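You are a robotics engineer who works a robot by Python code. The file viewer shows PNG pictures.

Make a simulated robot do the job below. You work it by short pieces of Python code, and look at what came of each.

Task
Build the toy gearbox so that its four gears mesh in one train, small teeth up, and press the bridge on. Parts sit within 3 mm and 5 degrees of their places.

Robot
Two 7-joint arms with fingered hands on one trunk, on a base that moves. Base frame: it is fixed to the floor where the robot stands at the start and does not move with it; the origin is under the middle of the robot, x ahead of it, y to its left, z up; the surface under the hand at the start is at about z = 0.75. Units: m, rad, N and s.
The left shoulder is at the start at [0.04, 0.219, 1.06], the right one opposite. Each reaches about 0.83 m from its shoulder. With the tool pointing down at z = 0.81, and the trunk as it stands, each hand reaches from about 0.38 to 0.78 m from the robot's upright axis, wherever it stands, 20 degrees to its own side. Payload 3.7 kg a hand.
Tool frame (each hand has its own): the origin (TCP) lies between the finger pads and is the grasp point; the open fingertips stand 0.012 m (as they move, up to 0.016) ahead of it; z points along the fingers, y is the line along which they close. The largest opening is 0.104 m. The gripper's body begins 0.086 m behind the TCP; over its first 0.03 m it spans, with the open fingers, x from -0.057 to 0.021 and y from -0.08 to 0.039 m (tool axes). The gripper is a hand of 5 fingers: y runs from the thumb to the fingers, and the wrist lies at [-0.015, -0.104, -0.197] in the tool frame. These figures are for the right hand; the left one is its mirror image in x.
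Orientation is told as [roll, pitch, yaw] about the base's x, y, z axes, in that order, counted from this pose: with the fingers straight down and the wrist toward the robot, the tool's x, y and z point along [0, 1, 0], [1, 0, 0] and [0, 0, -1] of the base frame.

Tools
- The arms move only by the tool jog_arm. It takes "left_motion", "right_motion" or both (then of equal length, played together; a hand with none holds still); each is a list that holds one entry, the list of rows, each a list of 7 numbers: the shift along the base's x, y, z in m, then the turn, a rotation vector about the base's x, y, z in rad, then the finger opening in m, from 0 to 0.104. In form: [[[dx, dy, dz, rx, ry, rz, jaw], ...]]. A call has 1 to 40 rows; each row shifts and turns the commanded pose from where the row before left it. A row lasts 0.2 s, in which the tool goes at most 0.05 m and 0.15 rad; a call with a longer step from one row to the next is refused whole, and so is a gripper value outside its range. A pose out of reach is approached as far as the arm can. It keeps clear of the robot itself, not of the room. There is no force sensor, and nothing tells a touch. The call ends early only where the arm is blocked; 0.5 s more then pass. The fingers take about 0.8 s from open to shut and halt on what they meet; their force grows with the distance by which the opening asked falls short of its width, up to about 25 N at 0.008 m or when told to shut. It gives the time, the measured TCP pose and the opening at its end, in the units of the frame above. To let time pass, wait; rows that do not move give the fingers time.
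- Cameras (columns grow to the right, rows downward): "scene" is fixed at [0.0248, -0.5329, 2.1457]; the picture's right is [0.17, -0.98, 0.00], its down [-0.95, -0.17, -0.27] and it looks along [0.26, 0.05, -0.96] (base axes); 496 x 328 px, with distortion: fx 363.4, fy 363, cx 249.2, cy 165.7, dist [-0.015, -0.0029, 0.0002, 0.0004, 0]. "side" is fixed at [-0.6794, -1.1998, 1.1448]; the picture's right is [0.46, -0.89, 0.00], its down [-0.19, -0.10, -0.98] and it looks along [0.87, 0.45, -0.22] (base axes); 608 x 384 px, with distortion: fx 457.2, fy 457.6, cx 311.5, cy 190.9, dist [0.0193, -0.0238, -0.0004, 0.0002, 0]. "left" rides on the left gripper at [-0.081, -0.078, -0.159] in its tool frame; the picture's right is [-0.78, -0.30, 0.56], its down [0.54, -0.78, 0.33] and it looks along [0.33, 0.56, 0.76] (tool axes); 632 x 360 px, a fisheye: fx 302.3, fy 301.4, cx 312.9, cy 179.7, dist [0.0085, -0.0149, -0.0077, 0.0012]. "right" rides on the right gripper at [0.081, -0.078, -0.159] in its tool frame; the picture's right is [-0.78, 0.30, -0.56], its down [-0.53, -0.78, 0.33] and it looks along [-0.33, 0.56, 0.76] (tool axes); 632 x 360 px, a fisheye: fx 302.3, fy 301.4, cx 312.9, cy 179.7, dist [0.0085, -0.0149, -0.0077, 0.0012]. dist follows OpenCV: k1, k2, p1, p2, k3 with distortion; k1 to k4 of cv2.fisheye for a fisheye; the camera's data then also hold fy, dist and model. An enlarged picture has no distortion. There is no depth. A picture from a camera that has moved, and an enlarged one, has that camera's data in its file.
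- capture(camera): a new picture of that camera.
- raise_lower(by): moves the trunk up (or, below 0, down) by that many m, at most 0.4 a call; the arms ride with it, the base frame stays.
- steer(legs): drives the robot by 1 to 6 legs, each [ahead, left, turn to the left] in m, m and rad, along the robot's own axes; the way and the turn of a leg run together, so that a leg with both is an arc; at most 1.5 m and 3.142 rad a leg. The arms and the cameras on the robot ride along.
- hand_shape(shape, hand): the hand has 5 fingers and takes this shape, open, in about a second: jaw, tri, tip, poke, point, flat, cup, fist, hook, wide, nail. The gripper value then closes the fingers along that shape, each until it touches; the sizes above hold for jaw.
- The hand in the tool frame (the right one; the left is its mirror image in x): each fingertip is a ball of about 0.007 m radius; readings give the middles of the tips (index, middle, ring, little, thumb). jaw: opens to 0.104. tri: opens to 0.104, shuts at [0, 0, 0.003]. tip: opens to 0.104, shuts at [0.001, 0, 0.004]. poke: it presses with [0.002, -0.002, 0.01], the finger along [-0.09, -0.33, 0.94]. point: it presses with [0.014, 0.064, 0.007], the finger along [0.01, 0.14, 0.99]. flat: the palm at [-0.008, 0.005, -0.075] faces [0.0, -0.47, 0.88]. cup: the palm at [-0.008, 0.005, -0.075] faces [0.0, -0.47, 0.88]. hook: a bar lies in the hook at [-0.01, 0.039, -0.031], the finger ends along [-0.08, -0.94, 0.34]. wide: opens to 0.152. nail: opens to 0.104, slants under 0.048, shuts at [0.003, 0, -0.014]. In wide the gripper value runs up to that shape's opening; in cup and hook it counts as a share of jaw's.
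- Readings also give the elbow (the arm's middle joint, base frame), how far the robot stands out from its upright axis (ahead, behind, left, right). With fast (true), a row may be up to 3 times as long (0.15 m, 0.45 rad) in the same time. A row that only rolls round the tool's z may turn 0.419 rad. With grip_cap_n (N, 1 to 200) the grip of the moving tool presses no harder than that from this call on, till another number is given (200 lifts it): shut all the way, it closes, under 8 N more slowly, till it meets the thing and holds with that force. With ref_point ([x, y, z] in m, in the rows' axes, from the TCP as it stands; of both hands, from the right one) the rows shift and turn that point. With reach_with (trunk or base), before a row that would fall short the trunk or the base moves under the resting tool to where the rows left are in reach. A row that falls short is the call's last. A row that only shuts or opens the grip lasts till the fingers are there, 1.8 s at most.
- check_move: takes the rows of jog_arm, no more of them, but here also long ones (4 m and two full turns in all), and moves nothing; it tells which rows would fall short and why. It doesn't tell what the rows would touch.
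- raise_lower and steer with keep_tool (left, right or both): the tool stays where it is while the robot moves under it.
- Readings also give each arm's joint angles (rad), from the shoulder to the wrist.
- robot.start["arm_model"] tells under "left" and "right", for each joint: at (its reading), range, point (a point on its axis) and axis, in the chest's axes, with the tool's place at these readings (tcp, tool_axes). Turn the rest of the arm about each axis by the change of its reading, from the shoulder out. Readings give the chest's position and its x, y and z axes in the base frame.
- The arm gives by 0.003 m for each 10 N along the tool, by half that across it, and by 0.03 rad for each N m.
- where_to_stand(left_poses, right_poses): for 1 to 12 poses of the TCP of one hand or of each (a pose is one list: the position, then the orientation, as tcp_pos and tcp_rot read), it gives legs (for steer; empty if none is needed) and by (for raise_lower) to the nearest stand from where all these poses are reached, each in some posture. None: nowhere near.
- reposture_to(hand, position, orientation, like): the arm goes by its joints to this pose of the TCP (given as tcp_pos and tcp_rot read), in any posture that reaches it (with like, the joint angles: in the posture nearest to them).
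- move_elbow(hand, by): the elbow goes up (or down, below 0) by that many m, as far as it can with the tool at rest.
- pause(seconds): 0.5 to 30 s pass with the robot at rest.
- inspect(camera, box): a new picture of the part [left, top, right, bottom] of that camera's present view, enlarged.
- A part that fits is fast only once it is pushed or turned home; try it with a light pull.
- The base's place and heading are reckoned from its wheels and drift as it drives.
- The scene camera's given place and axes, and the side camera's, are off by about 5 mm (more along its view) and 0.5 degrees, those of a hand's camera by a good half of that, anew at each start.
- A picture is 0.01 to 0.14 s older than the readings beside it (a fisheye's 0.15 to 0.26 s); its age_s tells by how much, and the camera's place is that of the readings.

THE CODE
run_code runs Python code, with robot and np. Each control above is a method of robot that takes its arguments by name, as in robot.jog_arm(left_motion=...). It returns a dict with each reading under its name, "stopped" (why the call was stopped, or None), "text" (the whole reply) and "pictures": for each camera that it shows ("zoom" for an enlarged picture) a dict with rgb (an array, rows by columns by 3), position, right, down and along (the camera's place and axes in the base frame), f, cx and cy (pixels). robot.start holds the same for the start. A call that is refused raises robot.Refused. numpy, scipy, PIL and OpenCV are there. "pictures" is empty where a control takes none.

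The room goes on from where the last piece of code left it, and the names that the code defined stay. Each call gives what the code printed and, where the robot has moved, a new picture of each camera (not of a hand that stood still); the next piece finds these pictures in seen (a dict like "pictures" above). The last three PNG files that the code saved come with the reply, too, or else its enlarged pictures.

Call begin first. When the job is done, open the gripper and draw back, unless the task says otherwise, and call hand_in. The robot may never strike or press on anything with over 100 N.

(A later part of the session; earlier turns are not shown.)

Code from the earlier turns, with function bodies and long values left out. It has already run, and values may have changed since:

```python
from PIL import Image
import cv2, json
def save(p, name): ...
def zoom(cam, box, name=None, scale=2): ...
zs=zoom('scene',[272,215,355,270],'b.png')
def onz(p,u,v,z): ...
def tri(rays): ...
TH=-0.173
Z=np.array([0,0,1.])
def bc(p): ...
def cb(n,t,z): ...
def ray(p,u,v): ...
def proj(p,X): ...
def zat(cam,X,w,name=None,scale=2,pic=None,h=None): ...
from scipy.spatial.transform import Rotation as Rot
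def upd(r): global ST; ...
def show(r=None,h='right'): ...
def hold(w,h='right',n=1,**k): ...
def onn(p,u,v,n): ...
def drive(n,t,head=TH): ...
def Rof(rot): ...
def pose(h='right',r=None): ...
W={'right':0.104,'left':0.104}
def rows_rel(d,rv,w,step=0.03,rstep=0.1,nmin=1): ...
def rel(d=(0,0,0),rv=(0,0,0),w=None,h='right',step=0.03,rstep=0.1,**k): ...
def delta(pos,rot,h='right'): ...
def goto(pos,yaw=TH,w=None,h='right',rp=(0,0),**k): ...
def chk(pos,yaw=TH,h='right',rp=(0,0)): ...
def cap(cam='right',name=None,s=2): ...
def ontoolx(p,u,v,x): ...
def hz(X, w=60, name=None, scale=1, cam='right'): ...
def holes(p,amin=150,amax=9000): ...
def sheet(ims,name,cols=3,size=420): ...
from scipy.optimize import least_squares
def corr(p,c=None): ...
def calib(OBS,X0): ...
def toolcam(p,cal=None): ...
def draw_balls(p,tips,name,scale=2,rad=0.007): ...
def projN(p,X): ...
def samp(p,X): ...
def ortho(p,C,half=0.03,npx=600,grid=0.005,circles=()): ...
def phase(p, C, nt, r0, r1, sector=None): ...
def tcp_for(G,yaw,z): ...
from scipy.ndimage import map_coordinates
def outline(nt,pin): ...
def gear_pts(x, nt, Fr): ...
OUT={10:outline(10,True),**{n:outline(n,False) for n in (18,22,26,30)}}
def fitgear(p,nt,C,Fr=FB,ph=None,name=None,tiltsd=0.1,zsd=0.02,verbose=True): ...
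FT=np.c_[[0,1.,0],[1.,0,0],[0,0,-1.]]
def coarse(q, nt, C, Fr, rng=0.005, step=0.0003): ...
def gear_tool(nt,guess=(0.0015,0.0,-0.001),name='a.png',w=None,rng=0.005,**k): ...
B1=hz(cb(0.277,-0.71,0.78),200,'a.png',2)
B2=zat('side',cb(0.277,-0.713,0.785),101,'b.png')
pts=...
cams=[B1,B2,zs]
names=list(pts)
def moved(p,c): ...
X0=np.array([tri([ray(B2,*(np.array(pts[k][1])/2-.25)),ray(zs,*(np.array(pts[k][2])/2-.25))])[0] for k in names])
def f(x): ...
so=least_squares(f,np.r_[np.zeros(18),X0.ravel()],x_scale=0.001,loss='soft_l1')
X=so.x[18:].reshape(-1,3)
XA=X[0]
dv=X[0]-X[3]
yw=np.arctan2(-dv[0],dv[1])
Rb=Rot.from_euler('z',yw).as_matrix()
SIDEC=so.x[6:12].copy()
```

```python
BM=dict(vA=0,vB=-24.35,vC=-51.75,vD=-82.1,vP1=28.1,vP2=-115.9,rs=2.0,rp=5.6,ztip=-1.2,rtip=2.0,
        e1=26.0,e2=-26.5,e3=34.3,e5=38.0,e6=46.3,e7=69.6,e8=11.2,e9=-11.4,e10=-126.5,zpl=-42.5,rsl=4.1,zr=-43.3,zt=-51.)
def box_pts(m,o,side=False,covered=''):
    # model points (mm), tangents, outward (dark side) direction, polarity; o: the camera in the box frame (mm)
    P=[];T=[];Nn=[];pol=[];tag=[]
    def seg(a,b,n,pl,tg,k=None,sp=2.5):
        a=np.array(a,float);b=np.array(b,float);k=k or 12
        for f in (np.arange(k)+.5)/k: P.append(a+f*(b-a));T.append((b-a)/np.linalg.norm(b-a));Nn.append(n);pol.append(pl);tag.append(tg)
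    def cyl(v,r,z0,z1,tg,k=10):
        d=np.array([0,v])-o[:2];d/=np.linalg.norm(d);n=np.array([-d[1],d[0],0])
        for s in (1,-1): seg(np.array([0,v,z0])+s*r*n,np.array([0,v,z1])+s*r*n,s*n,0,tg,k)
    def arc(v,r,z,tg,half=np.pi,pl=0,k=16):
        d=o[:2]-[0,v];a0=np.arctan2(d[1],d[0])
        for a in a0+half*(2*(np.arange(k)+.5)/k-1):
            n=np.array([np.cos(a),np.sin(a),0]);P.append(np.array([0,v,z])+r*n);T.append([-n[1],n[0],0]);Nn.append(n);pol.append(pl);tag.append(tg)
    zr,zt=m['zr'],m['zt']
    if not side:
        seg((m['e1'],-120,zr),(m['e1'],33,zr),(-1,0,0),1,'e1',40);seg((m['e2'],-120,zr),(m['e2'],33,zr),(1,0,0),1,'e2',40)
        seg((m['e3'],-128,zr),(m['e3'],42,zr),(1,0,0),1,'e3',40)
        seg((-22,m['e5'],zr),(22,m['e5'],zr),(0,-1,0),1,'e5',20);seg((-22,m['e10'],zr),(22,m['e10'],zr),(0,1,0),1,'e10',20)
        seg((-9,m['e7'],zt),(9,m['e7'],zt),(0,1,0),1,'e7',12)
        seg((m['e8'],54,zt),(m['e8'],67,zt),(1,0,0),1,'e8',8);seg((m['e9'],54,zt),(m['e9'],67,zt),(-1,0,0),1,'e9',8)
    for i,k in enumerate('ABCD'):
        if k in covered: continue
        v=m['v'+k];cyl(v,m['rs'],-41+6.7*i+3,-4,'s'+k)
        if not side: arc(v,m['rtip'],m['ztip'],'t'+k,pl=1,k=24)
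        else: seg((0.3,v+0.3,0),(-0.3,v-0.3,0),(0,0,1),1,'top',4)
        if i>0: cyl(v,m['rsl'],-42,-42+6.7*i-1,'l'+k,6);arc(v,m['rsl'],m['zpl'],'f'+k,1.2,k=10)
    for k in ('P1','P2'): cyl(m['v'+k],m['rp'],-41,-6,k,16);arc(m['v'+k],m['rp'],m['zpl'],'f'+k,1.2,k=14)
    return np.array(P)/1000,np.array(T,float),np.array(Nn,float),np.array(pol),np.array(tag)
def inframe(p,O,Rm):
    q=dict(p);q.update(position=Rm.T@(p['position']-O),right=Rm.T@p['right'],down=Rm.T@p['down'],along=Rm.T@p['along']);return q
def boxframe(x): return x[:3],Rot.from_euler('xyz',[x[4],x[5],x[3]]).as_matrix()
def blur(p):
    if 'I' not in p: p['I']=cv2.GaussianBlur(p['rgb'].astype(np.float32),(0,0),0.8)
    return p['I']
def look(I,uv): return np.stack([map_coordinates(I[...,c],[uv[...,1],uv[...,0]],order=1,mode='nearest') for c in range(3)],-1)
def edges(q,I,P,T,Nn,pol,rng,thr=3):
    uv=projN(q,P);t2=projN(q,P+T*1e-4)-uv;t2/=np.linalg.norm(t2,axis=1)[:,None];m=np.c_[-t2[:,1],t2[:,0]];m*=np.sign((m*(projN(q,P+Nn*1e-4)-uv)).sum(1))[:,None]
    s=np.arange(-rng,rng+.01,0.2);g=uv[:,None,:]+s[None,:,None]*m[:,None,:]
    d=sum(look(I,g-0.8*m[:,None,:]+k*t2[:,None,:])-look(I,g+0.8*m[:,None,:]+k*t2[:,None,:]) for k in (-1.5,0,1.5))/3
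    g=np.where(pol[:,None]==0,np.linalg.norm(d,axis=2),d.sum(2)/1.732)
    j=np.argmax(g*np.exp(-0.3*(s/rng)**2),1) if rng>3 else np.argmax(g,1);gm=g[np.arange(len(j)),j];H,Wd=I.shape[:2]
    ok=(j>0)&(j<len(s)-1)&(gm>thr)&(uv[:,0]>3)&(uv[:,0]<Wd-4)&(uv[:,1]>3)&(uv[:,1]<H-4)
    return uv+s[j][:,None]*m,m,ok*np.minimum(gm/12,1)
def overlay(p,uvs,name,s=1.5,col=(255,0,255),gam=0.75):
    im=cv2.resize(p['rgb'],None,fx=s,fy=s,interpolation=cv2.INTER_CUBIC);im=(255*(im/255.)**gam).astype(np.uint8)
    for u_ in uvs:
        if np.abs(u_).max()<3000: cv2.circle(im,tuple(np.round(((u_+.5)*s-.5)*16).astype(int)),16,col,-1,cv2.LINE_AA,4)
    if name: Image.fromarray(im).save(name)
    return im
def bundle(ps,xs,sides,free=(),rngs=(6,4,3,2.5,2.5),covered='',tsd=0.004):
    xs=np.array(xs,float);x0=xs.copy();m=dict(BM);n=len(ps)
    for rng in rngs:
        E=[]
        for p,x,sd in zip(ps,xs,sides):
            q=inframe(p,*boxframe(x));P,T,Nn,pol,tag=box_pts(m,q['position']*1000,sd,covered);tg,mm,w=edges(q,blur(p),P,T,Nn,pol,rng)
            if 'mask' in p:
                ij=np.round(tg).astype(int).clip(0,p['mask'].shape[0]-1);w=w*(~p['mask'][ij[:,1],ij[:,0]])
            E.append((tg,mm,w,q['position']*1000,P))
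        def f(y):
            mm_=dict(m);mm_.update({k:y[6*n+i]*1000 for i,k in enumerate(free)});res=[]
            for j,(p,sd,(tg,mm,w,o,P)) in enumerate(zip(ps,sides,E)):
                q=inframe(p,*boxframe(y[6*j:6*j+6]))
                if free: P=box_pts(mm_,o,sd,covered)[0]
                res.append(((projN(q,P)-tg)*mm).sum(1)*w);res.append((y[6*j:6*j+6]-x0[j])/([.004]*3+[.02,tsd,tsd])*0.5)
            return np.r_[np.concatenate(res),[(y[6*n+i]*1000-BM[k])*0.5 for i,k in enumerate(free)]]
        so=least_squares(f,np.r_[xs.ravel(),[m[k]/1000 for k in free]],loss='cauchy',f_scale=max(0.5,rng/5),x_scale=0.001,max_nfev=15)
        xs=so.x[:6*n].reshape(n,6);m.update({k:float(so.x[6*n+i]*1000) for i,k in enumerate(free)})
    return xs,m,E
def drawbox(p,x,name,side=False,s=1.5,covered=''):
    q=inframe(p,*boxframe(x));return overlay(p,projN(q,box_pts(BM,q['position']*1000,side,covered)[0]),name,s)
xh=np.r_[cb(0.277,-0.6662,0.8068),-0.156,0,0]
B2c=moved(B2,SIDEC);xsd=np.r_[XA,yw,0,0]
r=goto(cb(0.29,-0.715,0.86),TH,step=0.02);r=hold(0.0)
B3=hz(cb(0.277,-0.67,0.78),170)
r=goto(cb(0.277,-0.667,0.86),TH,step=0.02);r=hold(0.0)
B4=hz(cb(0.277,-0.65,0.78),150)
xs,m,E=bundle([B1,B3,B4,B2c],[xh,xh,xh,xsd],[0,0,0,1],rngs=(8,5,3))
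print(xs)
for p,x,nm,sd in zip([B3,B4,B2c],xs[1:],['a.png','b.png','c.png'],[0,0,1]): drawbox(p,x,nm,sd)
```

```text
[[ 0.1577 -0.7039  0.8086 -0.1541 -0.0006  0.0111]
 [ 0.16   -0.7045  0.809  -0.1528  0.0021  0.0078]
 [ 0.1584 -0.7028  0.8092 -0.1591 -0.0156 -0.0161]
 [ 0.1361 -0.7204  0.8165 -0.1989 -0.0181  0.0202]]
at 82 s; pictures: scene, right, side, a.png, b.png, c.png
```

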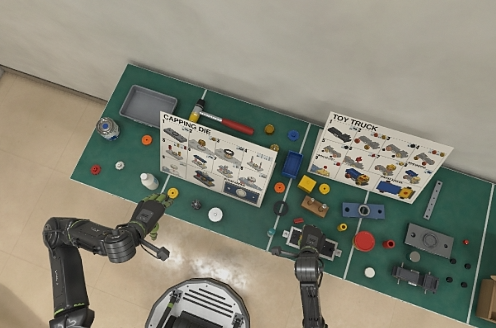

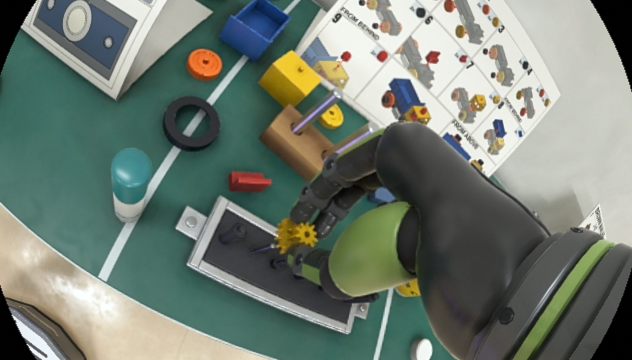

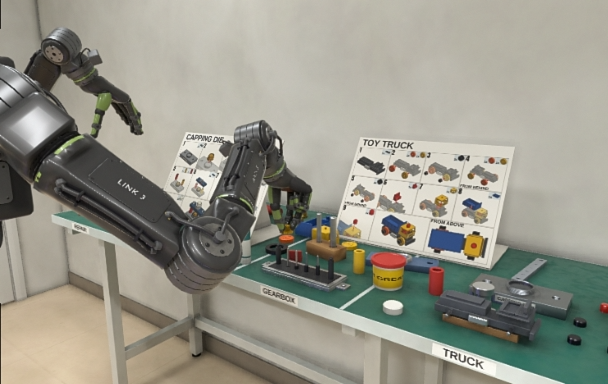

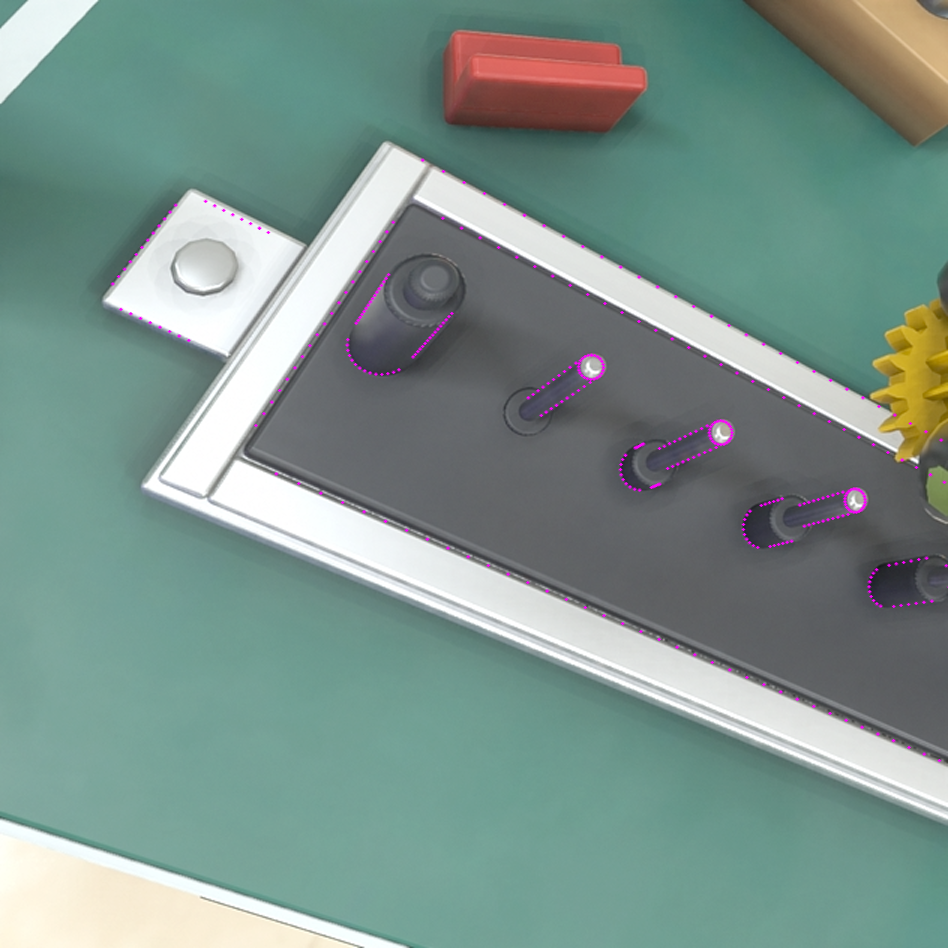

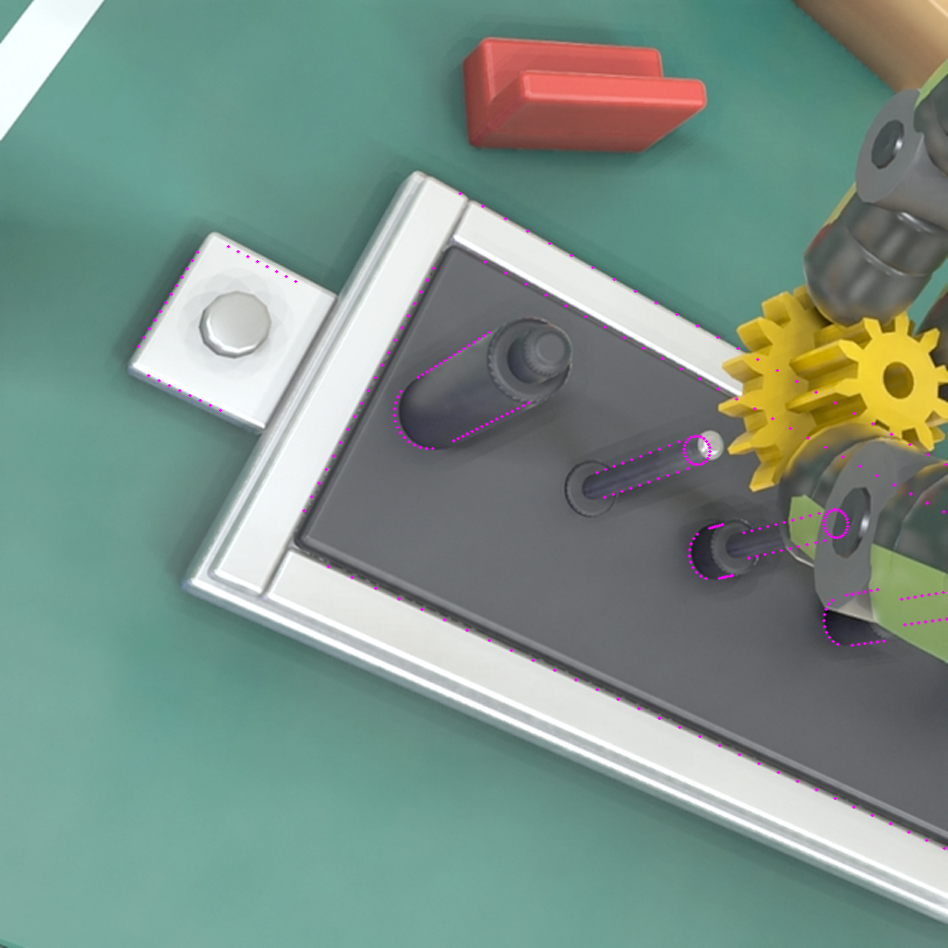

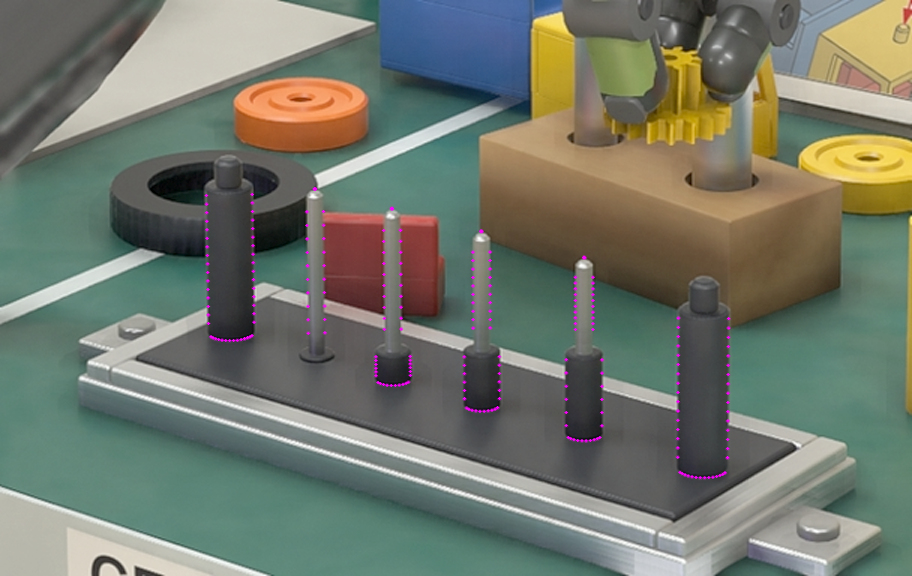

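```python
HP_=np.array([(272,222),(288,210),(298,185),(322,158),(345,138),(390,116),(430,120),(560,222),(632,228),(632,359),(430,359),(415,288),(380,294),(350,304),(318,298),(296,282),(281,264),(272,250)],float)
def addmask(p,gx=None,nt=None):
    raw=dict(robot.start['pictures']['right']);raw.update({k:p[k] for k in ('position','right','down','along')})
    pts=[]
    for a,b in zip(HP_,np.roll(HP_,-1,0)):
        for f in np.linspace(0,1,5,endpoint=False):
            o,d=ray(raw,*(a+f*(b-a)));pts.append(projN(p,o+d))
    m=np.zeros(p['rgb'].shape[:2],np.uint8);cv2.fillPoly(m,[np.round(pts).astype(np.int32)],1)
    if gx is not None:
        q=toolcam(p);a=np.linspace(0,6.283,30);R_=(0.75*nt+2.5)/1000
        for dz in (0.011,0.016): cv2.fillPoly(m,[np.round(projN(q,gx[:3]+np.c_[R_*np.cos(a),R_*np.sin(a),a*0+dz])).astype(np.int32)],1)
    p['mask']=m>0;return p
def bundle(ps,xs,sides,free=(),rngs=(6,4,3,2.5,2.5),covered='',tsd=0.004,psd=0.003):
    xs=np.array(xs,float);x0=xs.copy();m=dict(BM);n=len(ps)
    for rng in rngs:
        E=[]
        for p,x,sd in zip(ps,xs,sides):
            q=inframe(p,*boxframe(x));P,T,Nn,pol,tag=box_pts(m,q['position']*1000,sd,covered);tg,mm,w=edges(q,blur(p),P,T,Nn,pol,rng)
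            if 'mask' in p:
                ij=np.round(tg).astype(int).clip(0,p['mask'].shape[0]-1);w=w*(~p['mask'][ij[:,1],ij[:,0]])
            w=w*np.where(np.char.startswith(tag,'e'),0.5,1.0)
            E.append([tg,mm,w,q['position']*1000,P,tag])
        def g(y):
            mm_=dict(m);mm_.update({k:y[6*n+i]*1000 for i,k in enumerate(free)});res=[]
            for j,(p,sd,(tg,mm,w,o,P,tag)) in enumerate(zip(ps,sides,E)):
                q=inframe(p,*boxframe(y[6*j:6*j+6]))
                if free: P=box_pts(mm_,o,sd,covered)[0]
                res.append(((projN(q,P)-tg)*mm).sum(1))
            return np.concatenate(res)
        def pr(y): return np.r_[((y[:6*n].reshape(n,6)-x0)/([psd]*3+[.01,tsd,tsd])).ravel()*2,[(y[6*n+i]*1000-BM[k])*1.0 for i,k in enumerate(free)]]
        y=np.r_[xs.ravel(),[m[k]/1000 for k in free]];w0=np.concatenate([e[2] for e in E])
        r0=g(y);p0=pr(y);h=1e-5;J=np.array([(g(y+h*e)-r0)/h for e in np.eye(len(y))]).T;Jp=np.array([(pr(y+h*e)-p0)/h for e in np.eye(len(y))]).T
        dy=np.zeros(len(y))
        for it in range(12):
            r_=r0+J@dy;sc=max(0.5,rng/5) if it>2 else rng/2;w=w0/np.sqrt(1+(r_/sc)**2)
            dy=np.linalg.lstsq(np.vstack([J*w[:,None],Jp]),-np.r_[r0*w,p0],rcond=None)[0]
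        y=y+dy;xs=y[:6*n].reshape(n,6);m.update({k:float(y[6*n+i]*1000) for i,k in enumerate(free)})
    k=0
    for e in E: e.append(r_[k:k+len(e[0])]);k+=len(e[0])
    return xs,m,E
def report(e):
    tg,mm,w,o,P,tag,r_=e
    print(' '.join('%s:%.1f(%d)'%(t,np.median(r_[(tag==t)&(w>0)]),((tag==t)&(w>0)).sum()) for t in dict.fromkeys(tag) if ((tag==t)&(w>0)).sum()>2))
for p in (B1,B3,B4): addmask(p)
BM.update(e8=12.,e9=-12.,e7=70.2,e3=35.,rs=1.8,rtip=1.8)
xh=np.r_[0.1585,-0.704,0.8085,-0.155,0,0]
FREE=('vB','vC','vD','vP1','vP2','rs','rp','rtip','ztip','e1','e2','e3','e5','e7','e8','e9','e10','zpl','rsl')
xs,m,E=bundle([B1,B3,B4,B2c],[xh,xh,xh,xsd],[0,0,0,1],free=FREE,rngs=(8,6,4,3,2.5,2.5))
print(xs);print({k:round(v,2) for k,v in m.items()});BM.update(m)
for e in E: report(e)
drawbox(B4,xs[2],'a.png');drawbox(B1,xs[0],'b.png');
```

```text
[[ 0.1576 -0.7041  0.8082 -0.1537 -0.0005  0.0005]
 [ 0.16   -0.7047  0.8088 -0.153  -0.0008  0.0008]
 [ 0.1594 -0.7042  0.8094 -0.155  -0.0002  0.0003]
 [ 0.1568 -0.7083  0.8067 -0.1626  0.0002 -0.    ]]
{'vA': 0, 'vB': -24.22, 'vC': -51.55, 'vD': -81.82, 'vP1': 28.02, 'vP2': -115.91, 'rs': 1.99, 'rp': 5.94, 'ztip': -0.24, 'rtip': 1.88, 'e1': 26.4, 'e2': -27.2, 'e3': 33.96, 'e5': 39.07, 'e6': 46.3, 'e7': 69.93, 'e8': 11.88, 'e9': -11.68, 'e10': -126.48, 'zpl': -42.51, 'rsl': 4.4, 'zr': -43.3, 'zt': -51.0}
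e1:0.1(39) e2:0.1(40) e3:0.1(37) e5:-0.1(13) e10:-0.1(12) e7:0.3(12) e8:0.1(8) e9:0.3(8) sA:0.7(19) tA:1.5(21) sB:0.6(15) tB:1.0(22) lB:1.9(12) fB:-0.1(9) sC:0.1(17) tC:0.7(24) lC:1.1(9) fC:-0.1(10) sD:-0.1(16) tD:-0.0(24) lD:-0.3(7) fD:-0.1(10) P1:-0.1(29) fP1:0.1(13) P2:0.1(29) fP2:0.1(14)
e1:0.1(25) e2:0.1(37) e3:-0.1(24) e5:0.1(20) e7:0.1(12) e8:0.0(8) e9:-0.1(8) sA:0.1(17) tA:-0.3(21) sB:-0.2(18) tB:-0.1(24) lB:0.5(8) fB:-0.0(10) sC:-0.3(19) tC:-0.3(24) lC:-0.1(11) fC:-0.1(10) lD:0.1(11) fD:-0.0(10) P1:-0.3(31) fP1:0.1(14)
e1:-0.4(12) e2:-0.1(30) e3:0.1(12) e5:0.1(20) e7:-0.4(12) e8:-0.1(8) e9:0.0(8) sA:-0.2(18) tA:-0.3(9) lB:0.1(6) fB:0.1(10) P1:-0.5(30) fP1:0.1(14)
sA:0.2(18) top:-0.2(14) sB:-0.1(20) lB:0.1(12) fB:-0.1(10) sC:0.1(20) lC:0.1(12) fC:-0.1(10) sD:0.1(20) lD:-0.1(12) fD:0.1(10) P1:0.2(32) fP1:0.0(14) P2:0.3(32) fP2:-0.1(14)
at 82 s; pictures: a.png, b.png
```

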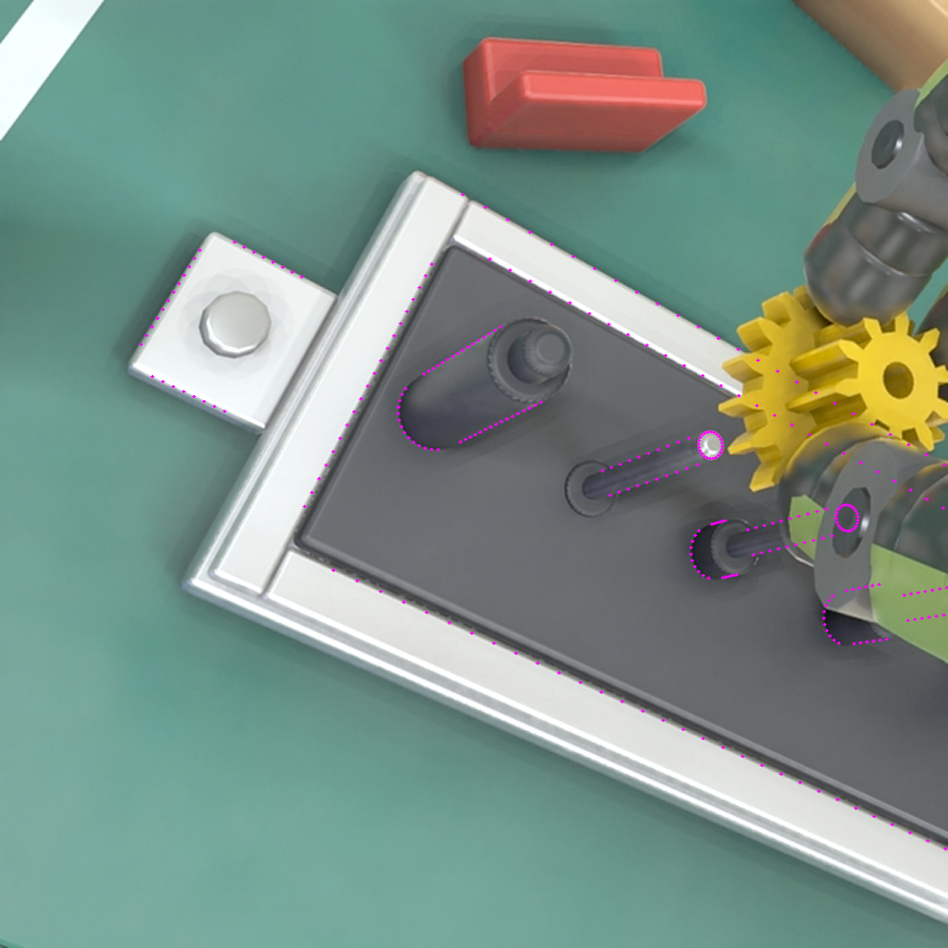

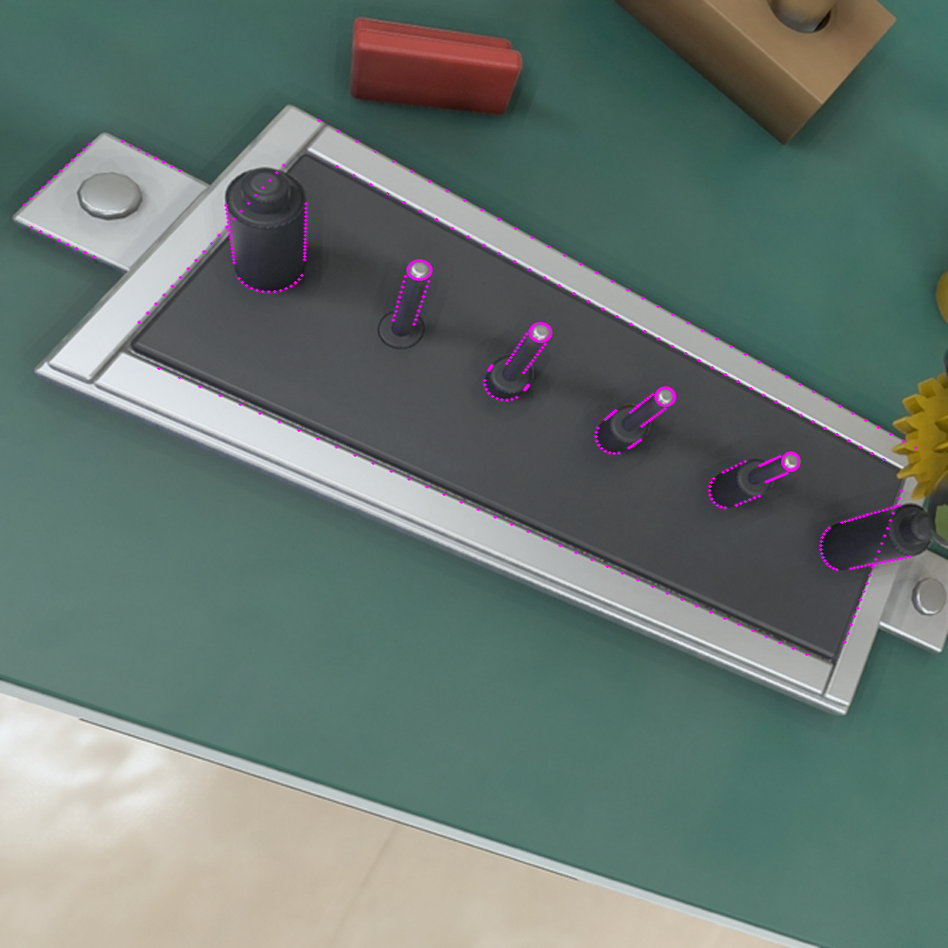

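```python
XB=xs[2].copy();XB[4:]=0; XSIDE=xs[3].copy()
def side_box(p): return inframe(moved(p,SIDEC),*boxframe(XSIDE))
def side_pic(Xbox,w=101):
    O,Rm=boxframe(XSIDE);return zat('side',O+Rm@Xbox,w)
def gear_side_pts(C,Rg,nt,php,phw,o):
    P=[];T=[];Nn=[];ol=Rg.T@(o-C);az=np.arctan2(ol[1],ol[0])
    for n_,ph,z0,z1 in ((nt,phw,-0.011,-0.016),):
        rp=0.75*n_
        for k in range(n_):
            a=ph+2*np.pi*k/n_;c=np.cos(a-az);R2=Rot.from_euler('z',a).as_matrix();s=np.sign(np.sin(a-az))
            if c>-0.1:
                for sg in ((1,-1) if c>0.3 else (s,)):
                    for f in (0.2,0.5,0.8):
                        P.append(R2@[(rp+1.5)/1000,sg*0.00038,z0+f*(z1-z0)]);T.append([0,0,1]);Nn.append([-np.sin(az),np.cos(az),0])
        Po,No=OUT[n_];R2=Rot.from_euler('z',ph).as_matrix()
        for p_,nn in zip(Po,No):
            p3=R2@np.r_[p_,0];n3=R2@np.r_[nn,0];c=np.cos(np.arctan2(p3[1],p3[0])-az);face=n3@[np.cos(az),np.sin(az),0]
            if c>0.0 and abs(face)>0.3: P.append(p3+[0,0,z0]);T.append([-n3[1],n3[0],0]);Nn.append(n3)
            if c>0.2 and face>0.3 and np.linalg.norm(p_)>rp/1000-0.0005: P.append(p3+[0,0,z1]);T.append([-n3[1],n3[0],0]);Nn.append(n3)
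    return C+np.array(P)@Rg.T,np.array(T,float)@Rg.T,np.array(Nn,float)@Rg.T
def side_check(g,nt,name=None):
    p=side_pic(g['C']-[0,0,0.02]);q=side_box(p);I=blur(p)
    P,T,Nn=gear_side_pts(g['C'],g['R'],nt,g['php'],g['phw'],q['position'])
    uv=projN(q,P);t2=projN(q,P+T*1e-4)-uv;t2/=np.linalg.norm(t2,axis=1)[:,None];m=np.c_[-t2[:,1],t2[:,0]]
    d=g['C']-q['position'];lat=np.array([d[1],-d[0],0]);lat/=np.linalg.norm(lat)
    J=np.c_[projN(q,g['C']+lat*0.001)-projN(q,g['C']),projN(q,g['C']+Z*0.001)-projN(q,g['C'])]
    best=(-1,)
    for a in np.arange(-1.5,1.51,0.1):
        for b in np.arange(-2,2.01,0.1):
            u=uv+J@[a,b];sc=np.minimum(np.linalg.norm(look(I,u+0.7*m)-look(I,u-0.7*m),axis=1),40).mean()
            if sc>best[0]: best=(sc,a,b)
    print('side: gear is %.1f mm to the right, %.1f mm higher than the hand camera says (score %.1f)'%(best[1],best[2],best[0]))
    if name:
        c=projN(q,g['C']-[0,0,0.016]).astype(int);x0,y0=max(0,c[0]-110),max(0,c[1]-90);pp=dict(rgb=p['rgb'][y0:y0+200,x0:x0+220])
        overlay(pp,list(uv+J@best[1:]-[x0,y0])[::3],name,4)
    g['side']=(lat,best[1]/1000,best[2]/1000);return p
def measure(nt,k,covered='',gname=None,bname=None,sname='b.png',side=True,guess=None,dv=0.02,bw=150,rngs=(8,6,4,3,2.5)):
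    global XB,GX
    gx,pg=gear_tool(nt,GX[:3] if guess is None else guess,name=gname,rng=0.003);GX=gx
    O,Rm=boxframe(XB);v=BM['v'+k]/1000
    pb=addmask(hz(O+Rm@np.array([0,v+dv,-0.028]),bw),gx,nt)
    xs,_,E=bundle([pb],[XB],[0],rngs=rngs,covered=covered);report(E[0]);xb=xs[0];XB=xb.copy();XB[4:]=0
    if bname: drawbox(pb,xb,bname,covered=covered)
    qb=inframe(pb,*boxframe(xb));qt=toolcam(pb)
    Mb=np.c_[qb['right'],qb['down'],qb['along']];Mt=np.c_[qt['right'],qt['down'],qt['along']]
    Rbt=Rot.from_matrix(Mb@Mt.T).as_matrix();tb=qb['position']-Rbt@qt['position']
    C=tb+Rbt@gx[:3];Rg=Rbt@FT@Rot.from_rotvec([gx[3],gx[4],0]).as_matrix()
    yw=np.arctan2(Rg[1,0],Rg[0,0]);g=dict(C=C,R=Rg,php=gx[5],phw=gx[6],yaw=yw,tb=tb,Rbt=Rbt,pb=pb,cam=qb['position'],nt=nt,k=k)
    g['bot']=C-0.016*Rg[:,2]
    print('bore bottom from the shaft tip, mm',(g['bot']-[0,v,0])*1000,'axis lean deg',np.degrees(Rg[:2,2]),'phases in box deg',np.degrees([gx[5]+yw,gx[6]+yw]))
    if side:
        side_check(g,nt,sname);lat,a,b=g['side'];vd=C-qb['position'];vd/=np.linalg.norm(vd)
        s=(vd@lat*a/0.15e-3**2+vd[2]*b/0.3e-3**2)/((vd@lat)**2/0.15e-3**2+vd[2]**2/0.3e-3**2+1/0.8e-3**2)
        g['C']=C+s*vd;g['bot']=g['bot']+s*vd;print('joined',(g['bot']-[0,v,0])*1000,'depth shift mm %.2f'%(s*1000))
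    return g
GX=np.r_[0.0014,-0.001,-0.0003,0,0,0,0]
g=measure(18,'A',gname='a.png')
```

```text
fit n 255 inl 0.83 tilt deg [1.6598 1.7842] phases [17.1679 -1.1613]
gear in tool mm [ 1.6394 -1.0988 -0.7316]
e1:-0.3(12) e2:-0.1(29) e3:0.2(12) e5:0.1(20) e7:-0.5(12) e8:-0.1(8) e9:-0.0(8) sA:-0.1(20) tA:-0.2(7) lB:0.3(7) fB:0.0(10) P1:-0.5(29) fP1:0.1(14)
bore bottom from the shaft tip, mm [-1.8647  1.4575 34.8299] axis lean deg [ 1.3733 -1.5553] phases in box deg [15.9125 -2.4167]
side: gear is -1.1 mm to the right, 1.8 mm higher than the hand camera says (score 21.9)
joined [-2.6073  2.2468 36.3584] depth shift mm -1.87
at 82 s; pictures: a.png, b.png
```

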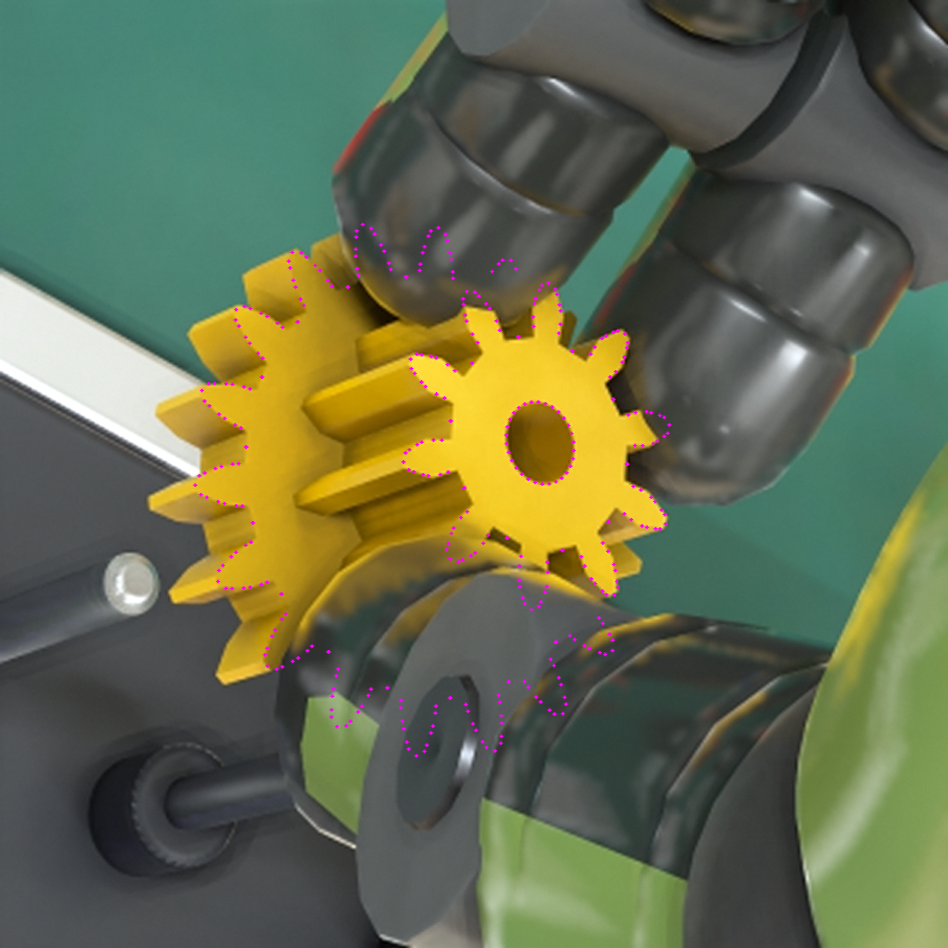

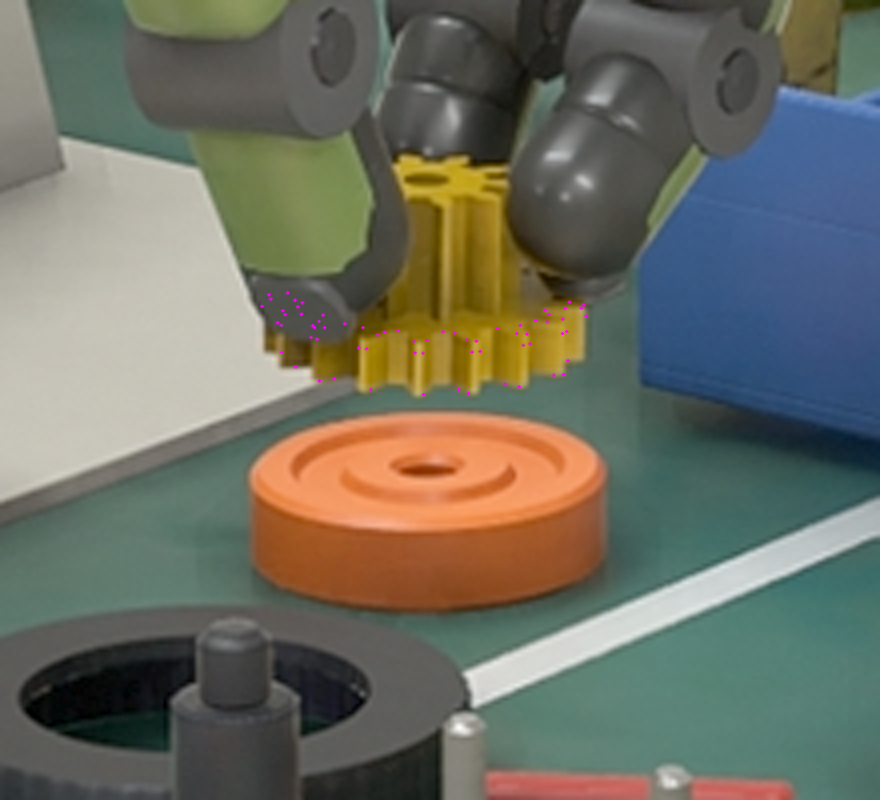

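```python
def servo(g,h,level=True,dyaw=0.,step=0.006,gain=1.0):
    O,Rm=boxframe(XB);v=BM['v'+g['k']]/1000
    d=np.array([0,v,h])-g['bot'];rv=np.cross(g['R'][:,2],Z)*level+Z*dyaw
    arm=g['bot']-g['tb'];d=d-(Rot.from_rotvec(rv).apply(arm)-arm)
    d=Rm@d;rv=Rm@rv;print('move mm',d*1000,'turn deg',np.degrees(rv))
    if abs(d[2])>0.003:
        rel([d[0],d[1],0],rv,rstep=0.04);rel([0,0,d[2]],step=step)
    else: rel(d,rv,rstep=0.04)
    return hold(W['right'])
servo(g,0.005);show()
g=measure(18,'A',bname='a.png',covered='')
```

```text
move mm [  1.9597  -2.2014 -31.2365] turn deg [-1.7488 -1.1165  0.    ]
right tcp [ 0.1602 -0.7075  0.8281] bc [ 0.2796 -0.6694  0.8281] rot [-0.033, -0.029, -0.168] w 0.0095 elbow bc [-0.0752 -0.7999  0.9083] q [0.546, 0.644, -0.396, 1.805, 0.503, -1.426, 0.45] base [-0.3322, -0.3484, -0.162] trunk [-0.358, 0.114]
fit n 255 inl 0.85 tilt deg [1.7472 1.9044] phases [-17.5004   0.5298]
gear in tool mm [ 1.5306 -1.1009 -0.9054]
e1:-0.7(9) e2:-0.1(28) e3:0.5(11) e5:-0.1(20) e7:-0.2(12) e8:0.1(8) e9:0.2(8) sA:-0.1(7) fB:-0.1(3) P1:-0.4(30) fP1:0.1(14)
bore bottom from the shaft tip, mm [ 0.9496 -1.161   3.2793] axis lean deg [0.1163 0.1269] phases in box deg [-18.4394  -0.4093]
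side: gear is -1.4 mm to the right, 2.0 mm higher than the hand camera says (score 21.3)
joined [ 0.0217 -0.1754  5.0361] depth shift mm -2.22
at 85 s; pictures: scene, right, side, a.png, b.png
```

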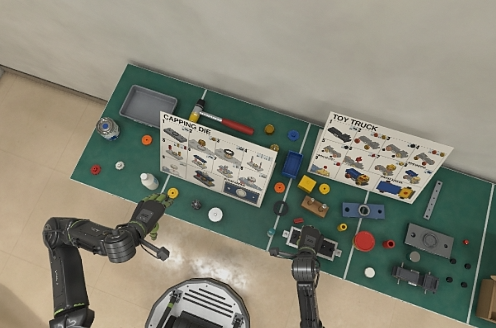

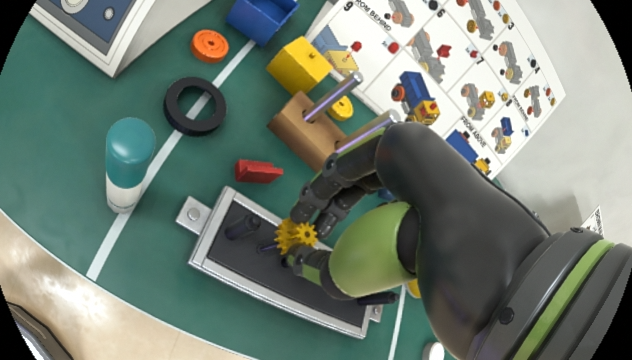

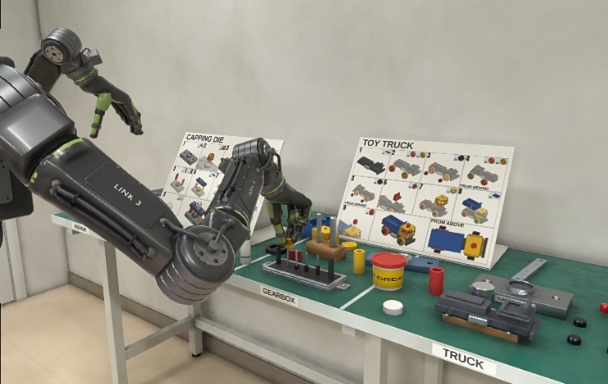

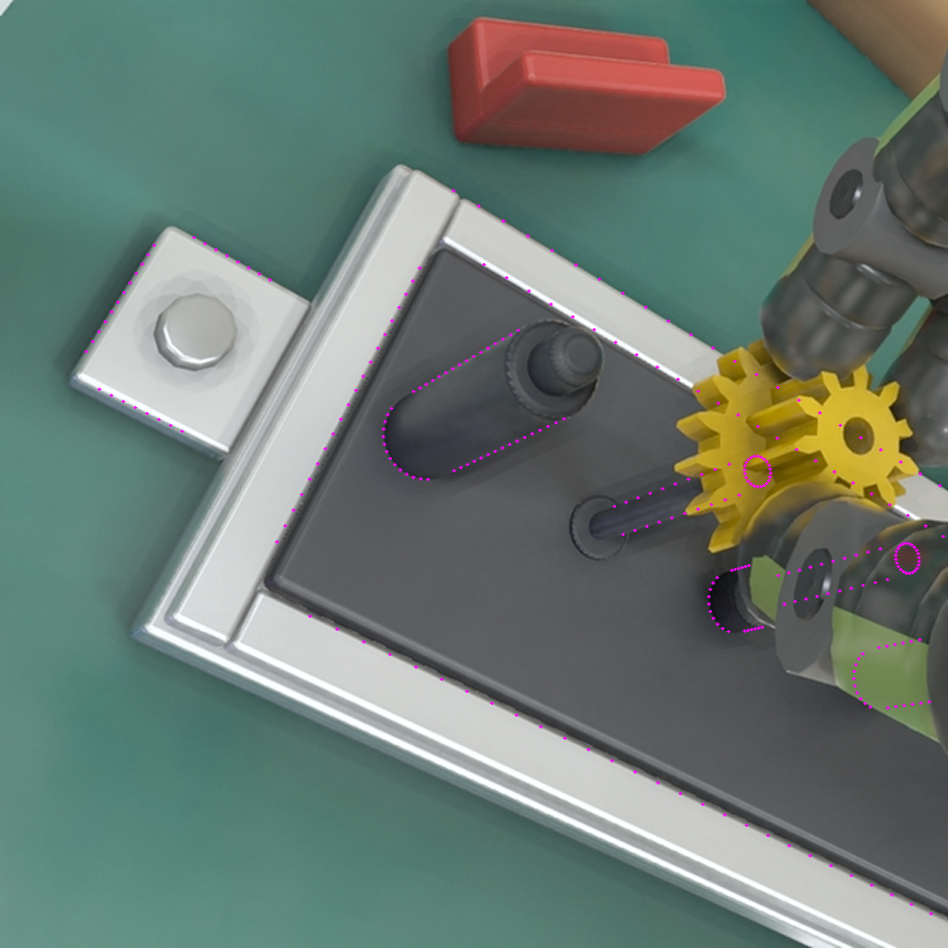

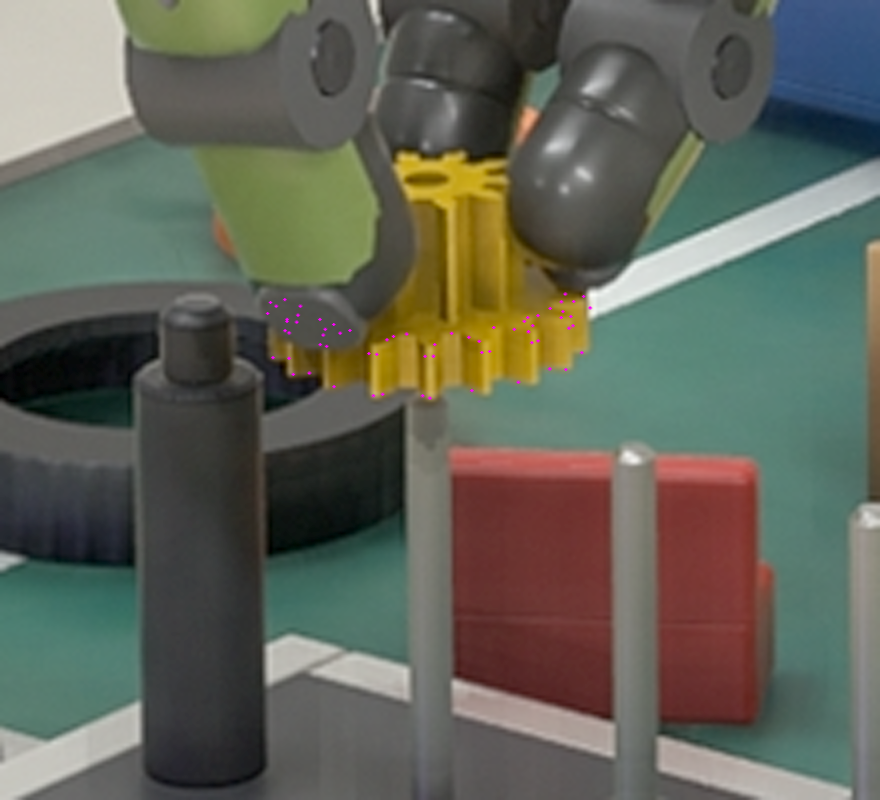

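```python
DEPTH0=-0.0022
def measure(nt,k,covered='',gname=None,bname=None,sname='b.png',side=True,guess=None,dv=0.02,bw=150,rngs=(8,6,4,3,2.5)):
    global XB,GX
    gx,pg=gear_tool(nt,GX[:3] if guess is None else guess,name=gname,rng=0.003);GX=gx
    O,Rm=boxframe(XB);v=BM['v'+k]/1000
    pb=addmask(hz(O+Rm@np.array([0,v+dv,-0.028]),bw),gx,nt)
    xs,_,E=bundle([pb],[XB],[0],rngs=rngs,covered=covered);report(E[0]);xb=xs[0];XB=xb.copy();XB[4:]=0
    if bname: drawbox(pb,xb,bname,covered=covered)
    qb=inframe(pb,*boxframe(xb));qt=toolcam(pb)
    Mb=np.c_[qb['right'],qb['down'],qb['along']];Mt=np.c_[qt['right'],qt['down'],qt['along']]
    Rbt=Rot.from_matrix(Mb@Mt.T).as_matrix();tb=qb['position']-Rbt@qt['position']
    C=tb+Rbt@gx[:3];Rg=Rbt@FT@Rot.from_rotvec([gx[3],gx[4],0]).as_matrix()
    vd=C-qb['position'];vd/=np.linalg.norm(vd);C=C+DEPTH0*vd
    yw=np.arctan2(Rg[1,0],Rg[0,0]);g=dict(C=C,R=Rg,php=gx[5],phw=gx[6],yaw=yw,tb=tb,Rbt=Rbt,pb=pb,cam=qb['position'],nt=nt,k=k)
    g['bot']=C-0.016*Rg[:,2]
    print('bore bottom from the shaft tip, mm',(g['bot']-[0,v,0])*1000,'axis lean deg',np.degrees(Rg[:2,2]),'phases in box deg',np.degrees([gx[5]+yw,gx[6]+yw]))
    if side:
        side_check(g,nt,sname);lat,a,b=g['side']
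        s=(vd@lat*a/0.15e-3**2+vd[2]*b/0.3e-3**2)/((vd@lat)**2/0.15e-3**2+vd[2]**2/0.3e-3**2+1/0.8e-3**2)
        g['C']=C+s*vd;g['bot']=g['bot']+s*vd;print('joined',(g['bot']-[0,v,0])*1000,'depth shift mm %.2f'%(s*1000))
    return g
servo(g,-0.003,level=False,step=0.001);show()
g=measure(18,'A',gname='a.png')
```

```text
move mm [ 0.0056  0.1767 -8.0361] turn deg [0. 0. 0.]
right tcp [ 0.1605 -0.7072  0.8201] bc [ 0.2798 -0.669   0.8201] rot [-0.033, -0.029, -0.168] w 0.0095 elbow bc [-0.0783 -0.7969  0.9101] q [0.531, 0.642, -0.398, 1.798, 0.494, -1.405, 0.45] base [-0.3322, -0.3484, -0.162] trunk [-0.358, 0.114]
fit n 249 inl 0.86 tilt deg [2.7341 1.6039] phases [-17.3133   0.7204]
gear in tool mm [ 1.5209 -1.0448 -0.871 ]
e1:-0.1(8) e2:-0.1(28) e3:0.1(11) e5:0.1(20) e7:-0.3(12) e8:-0.5(8) e9:0.7(8) sA:0.3(3) P1:-0.1(30) fP1:-0.1(14)
bore bottom from the shaft tip, mm [-0.4632  0.0733 -2.7259] axis lean deg [-0.2329 -0.7773] phases in box deg [-18.2717  -0.2379]
side: gear is 0.2 mm to the right, -0.1 mm higher than the hand camera says (score 20.0)
joined [-0.3579 -0.0387 -2.9249] depth shift mm 0.25
at 88 s; pictures: scene, right, side, a.png, b.png
```

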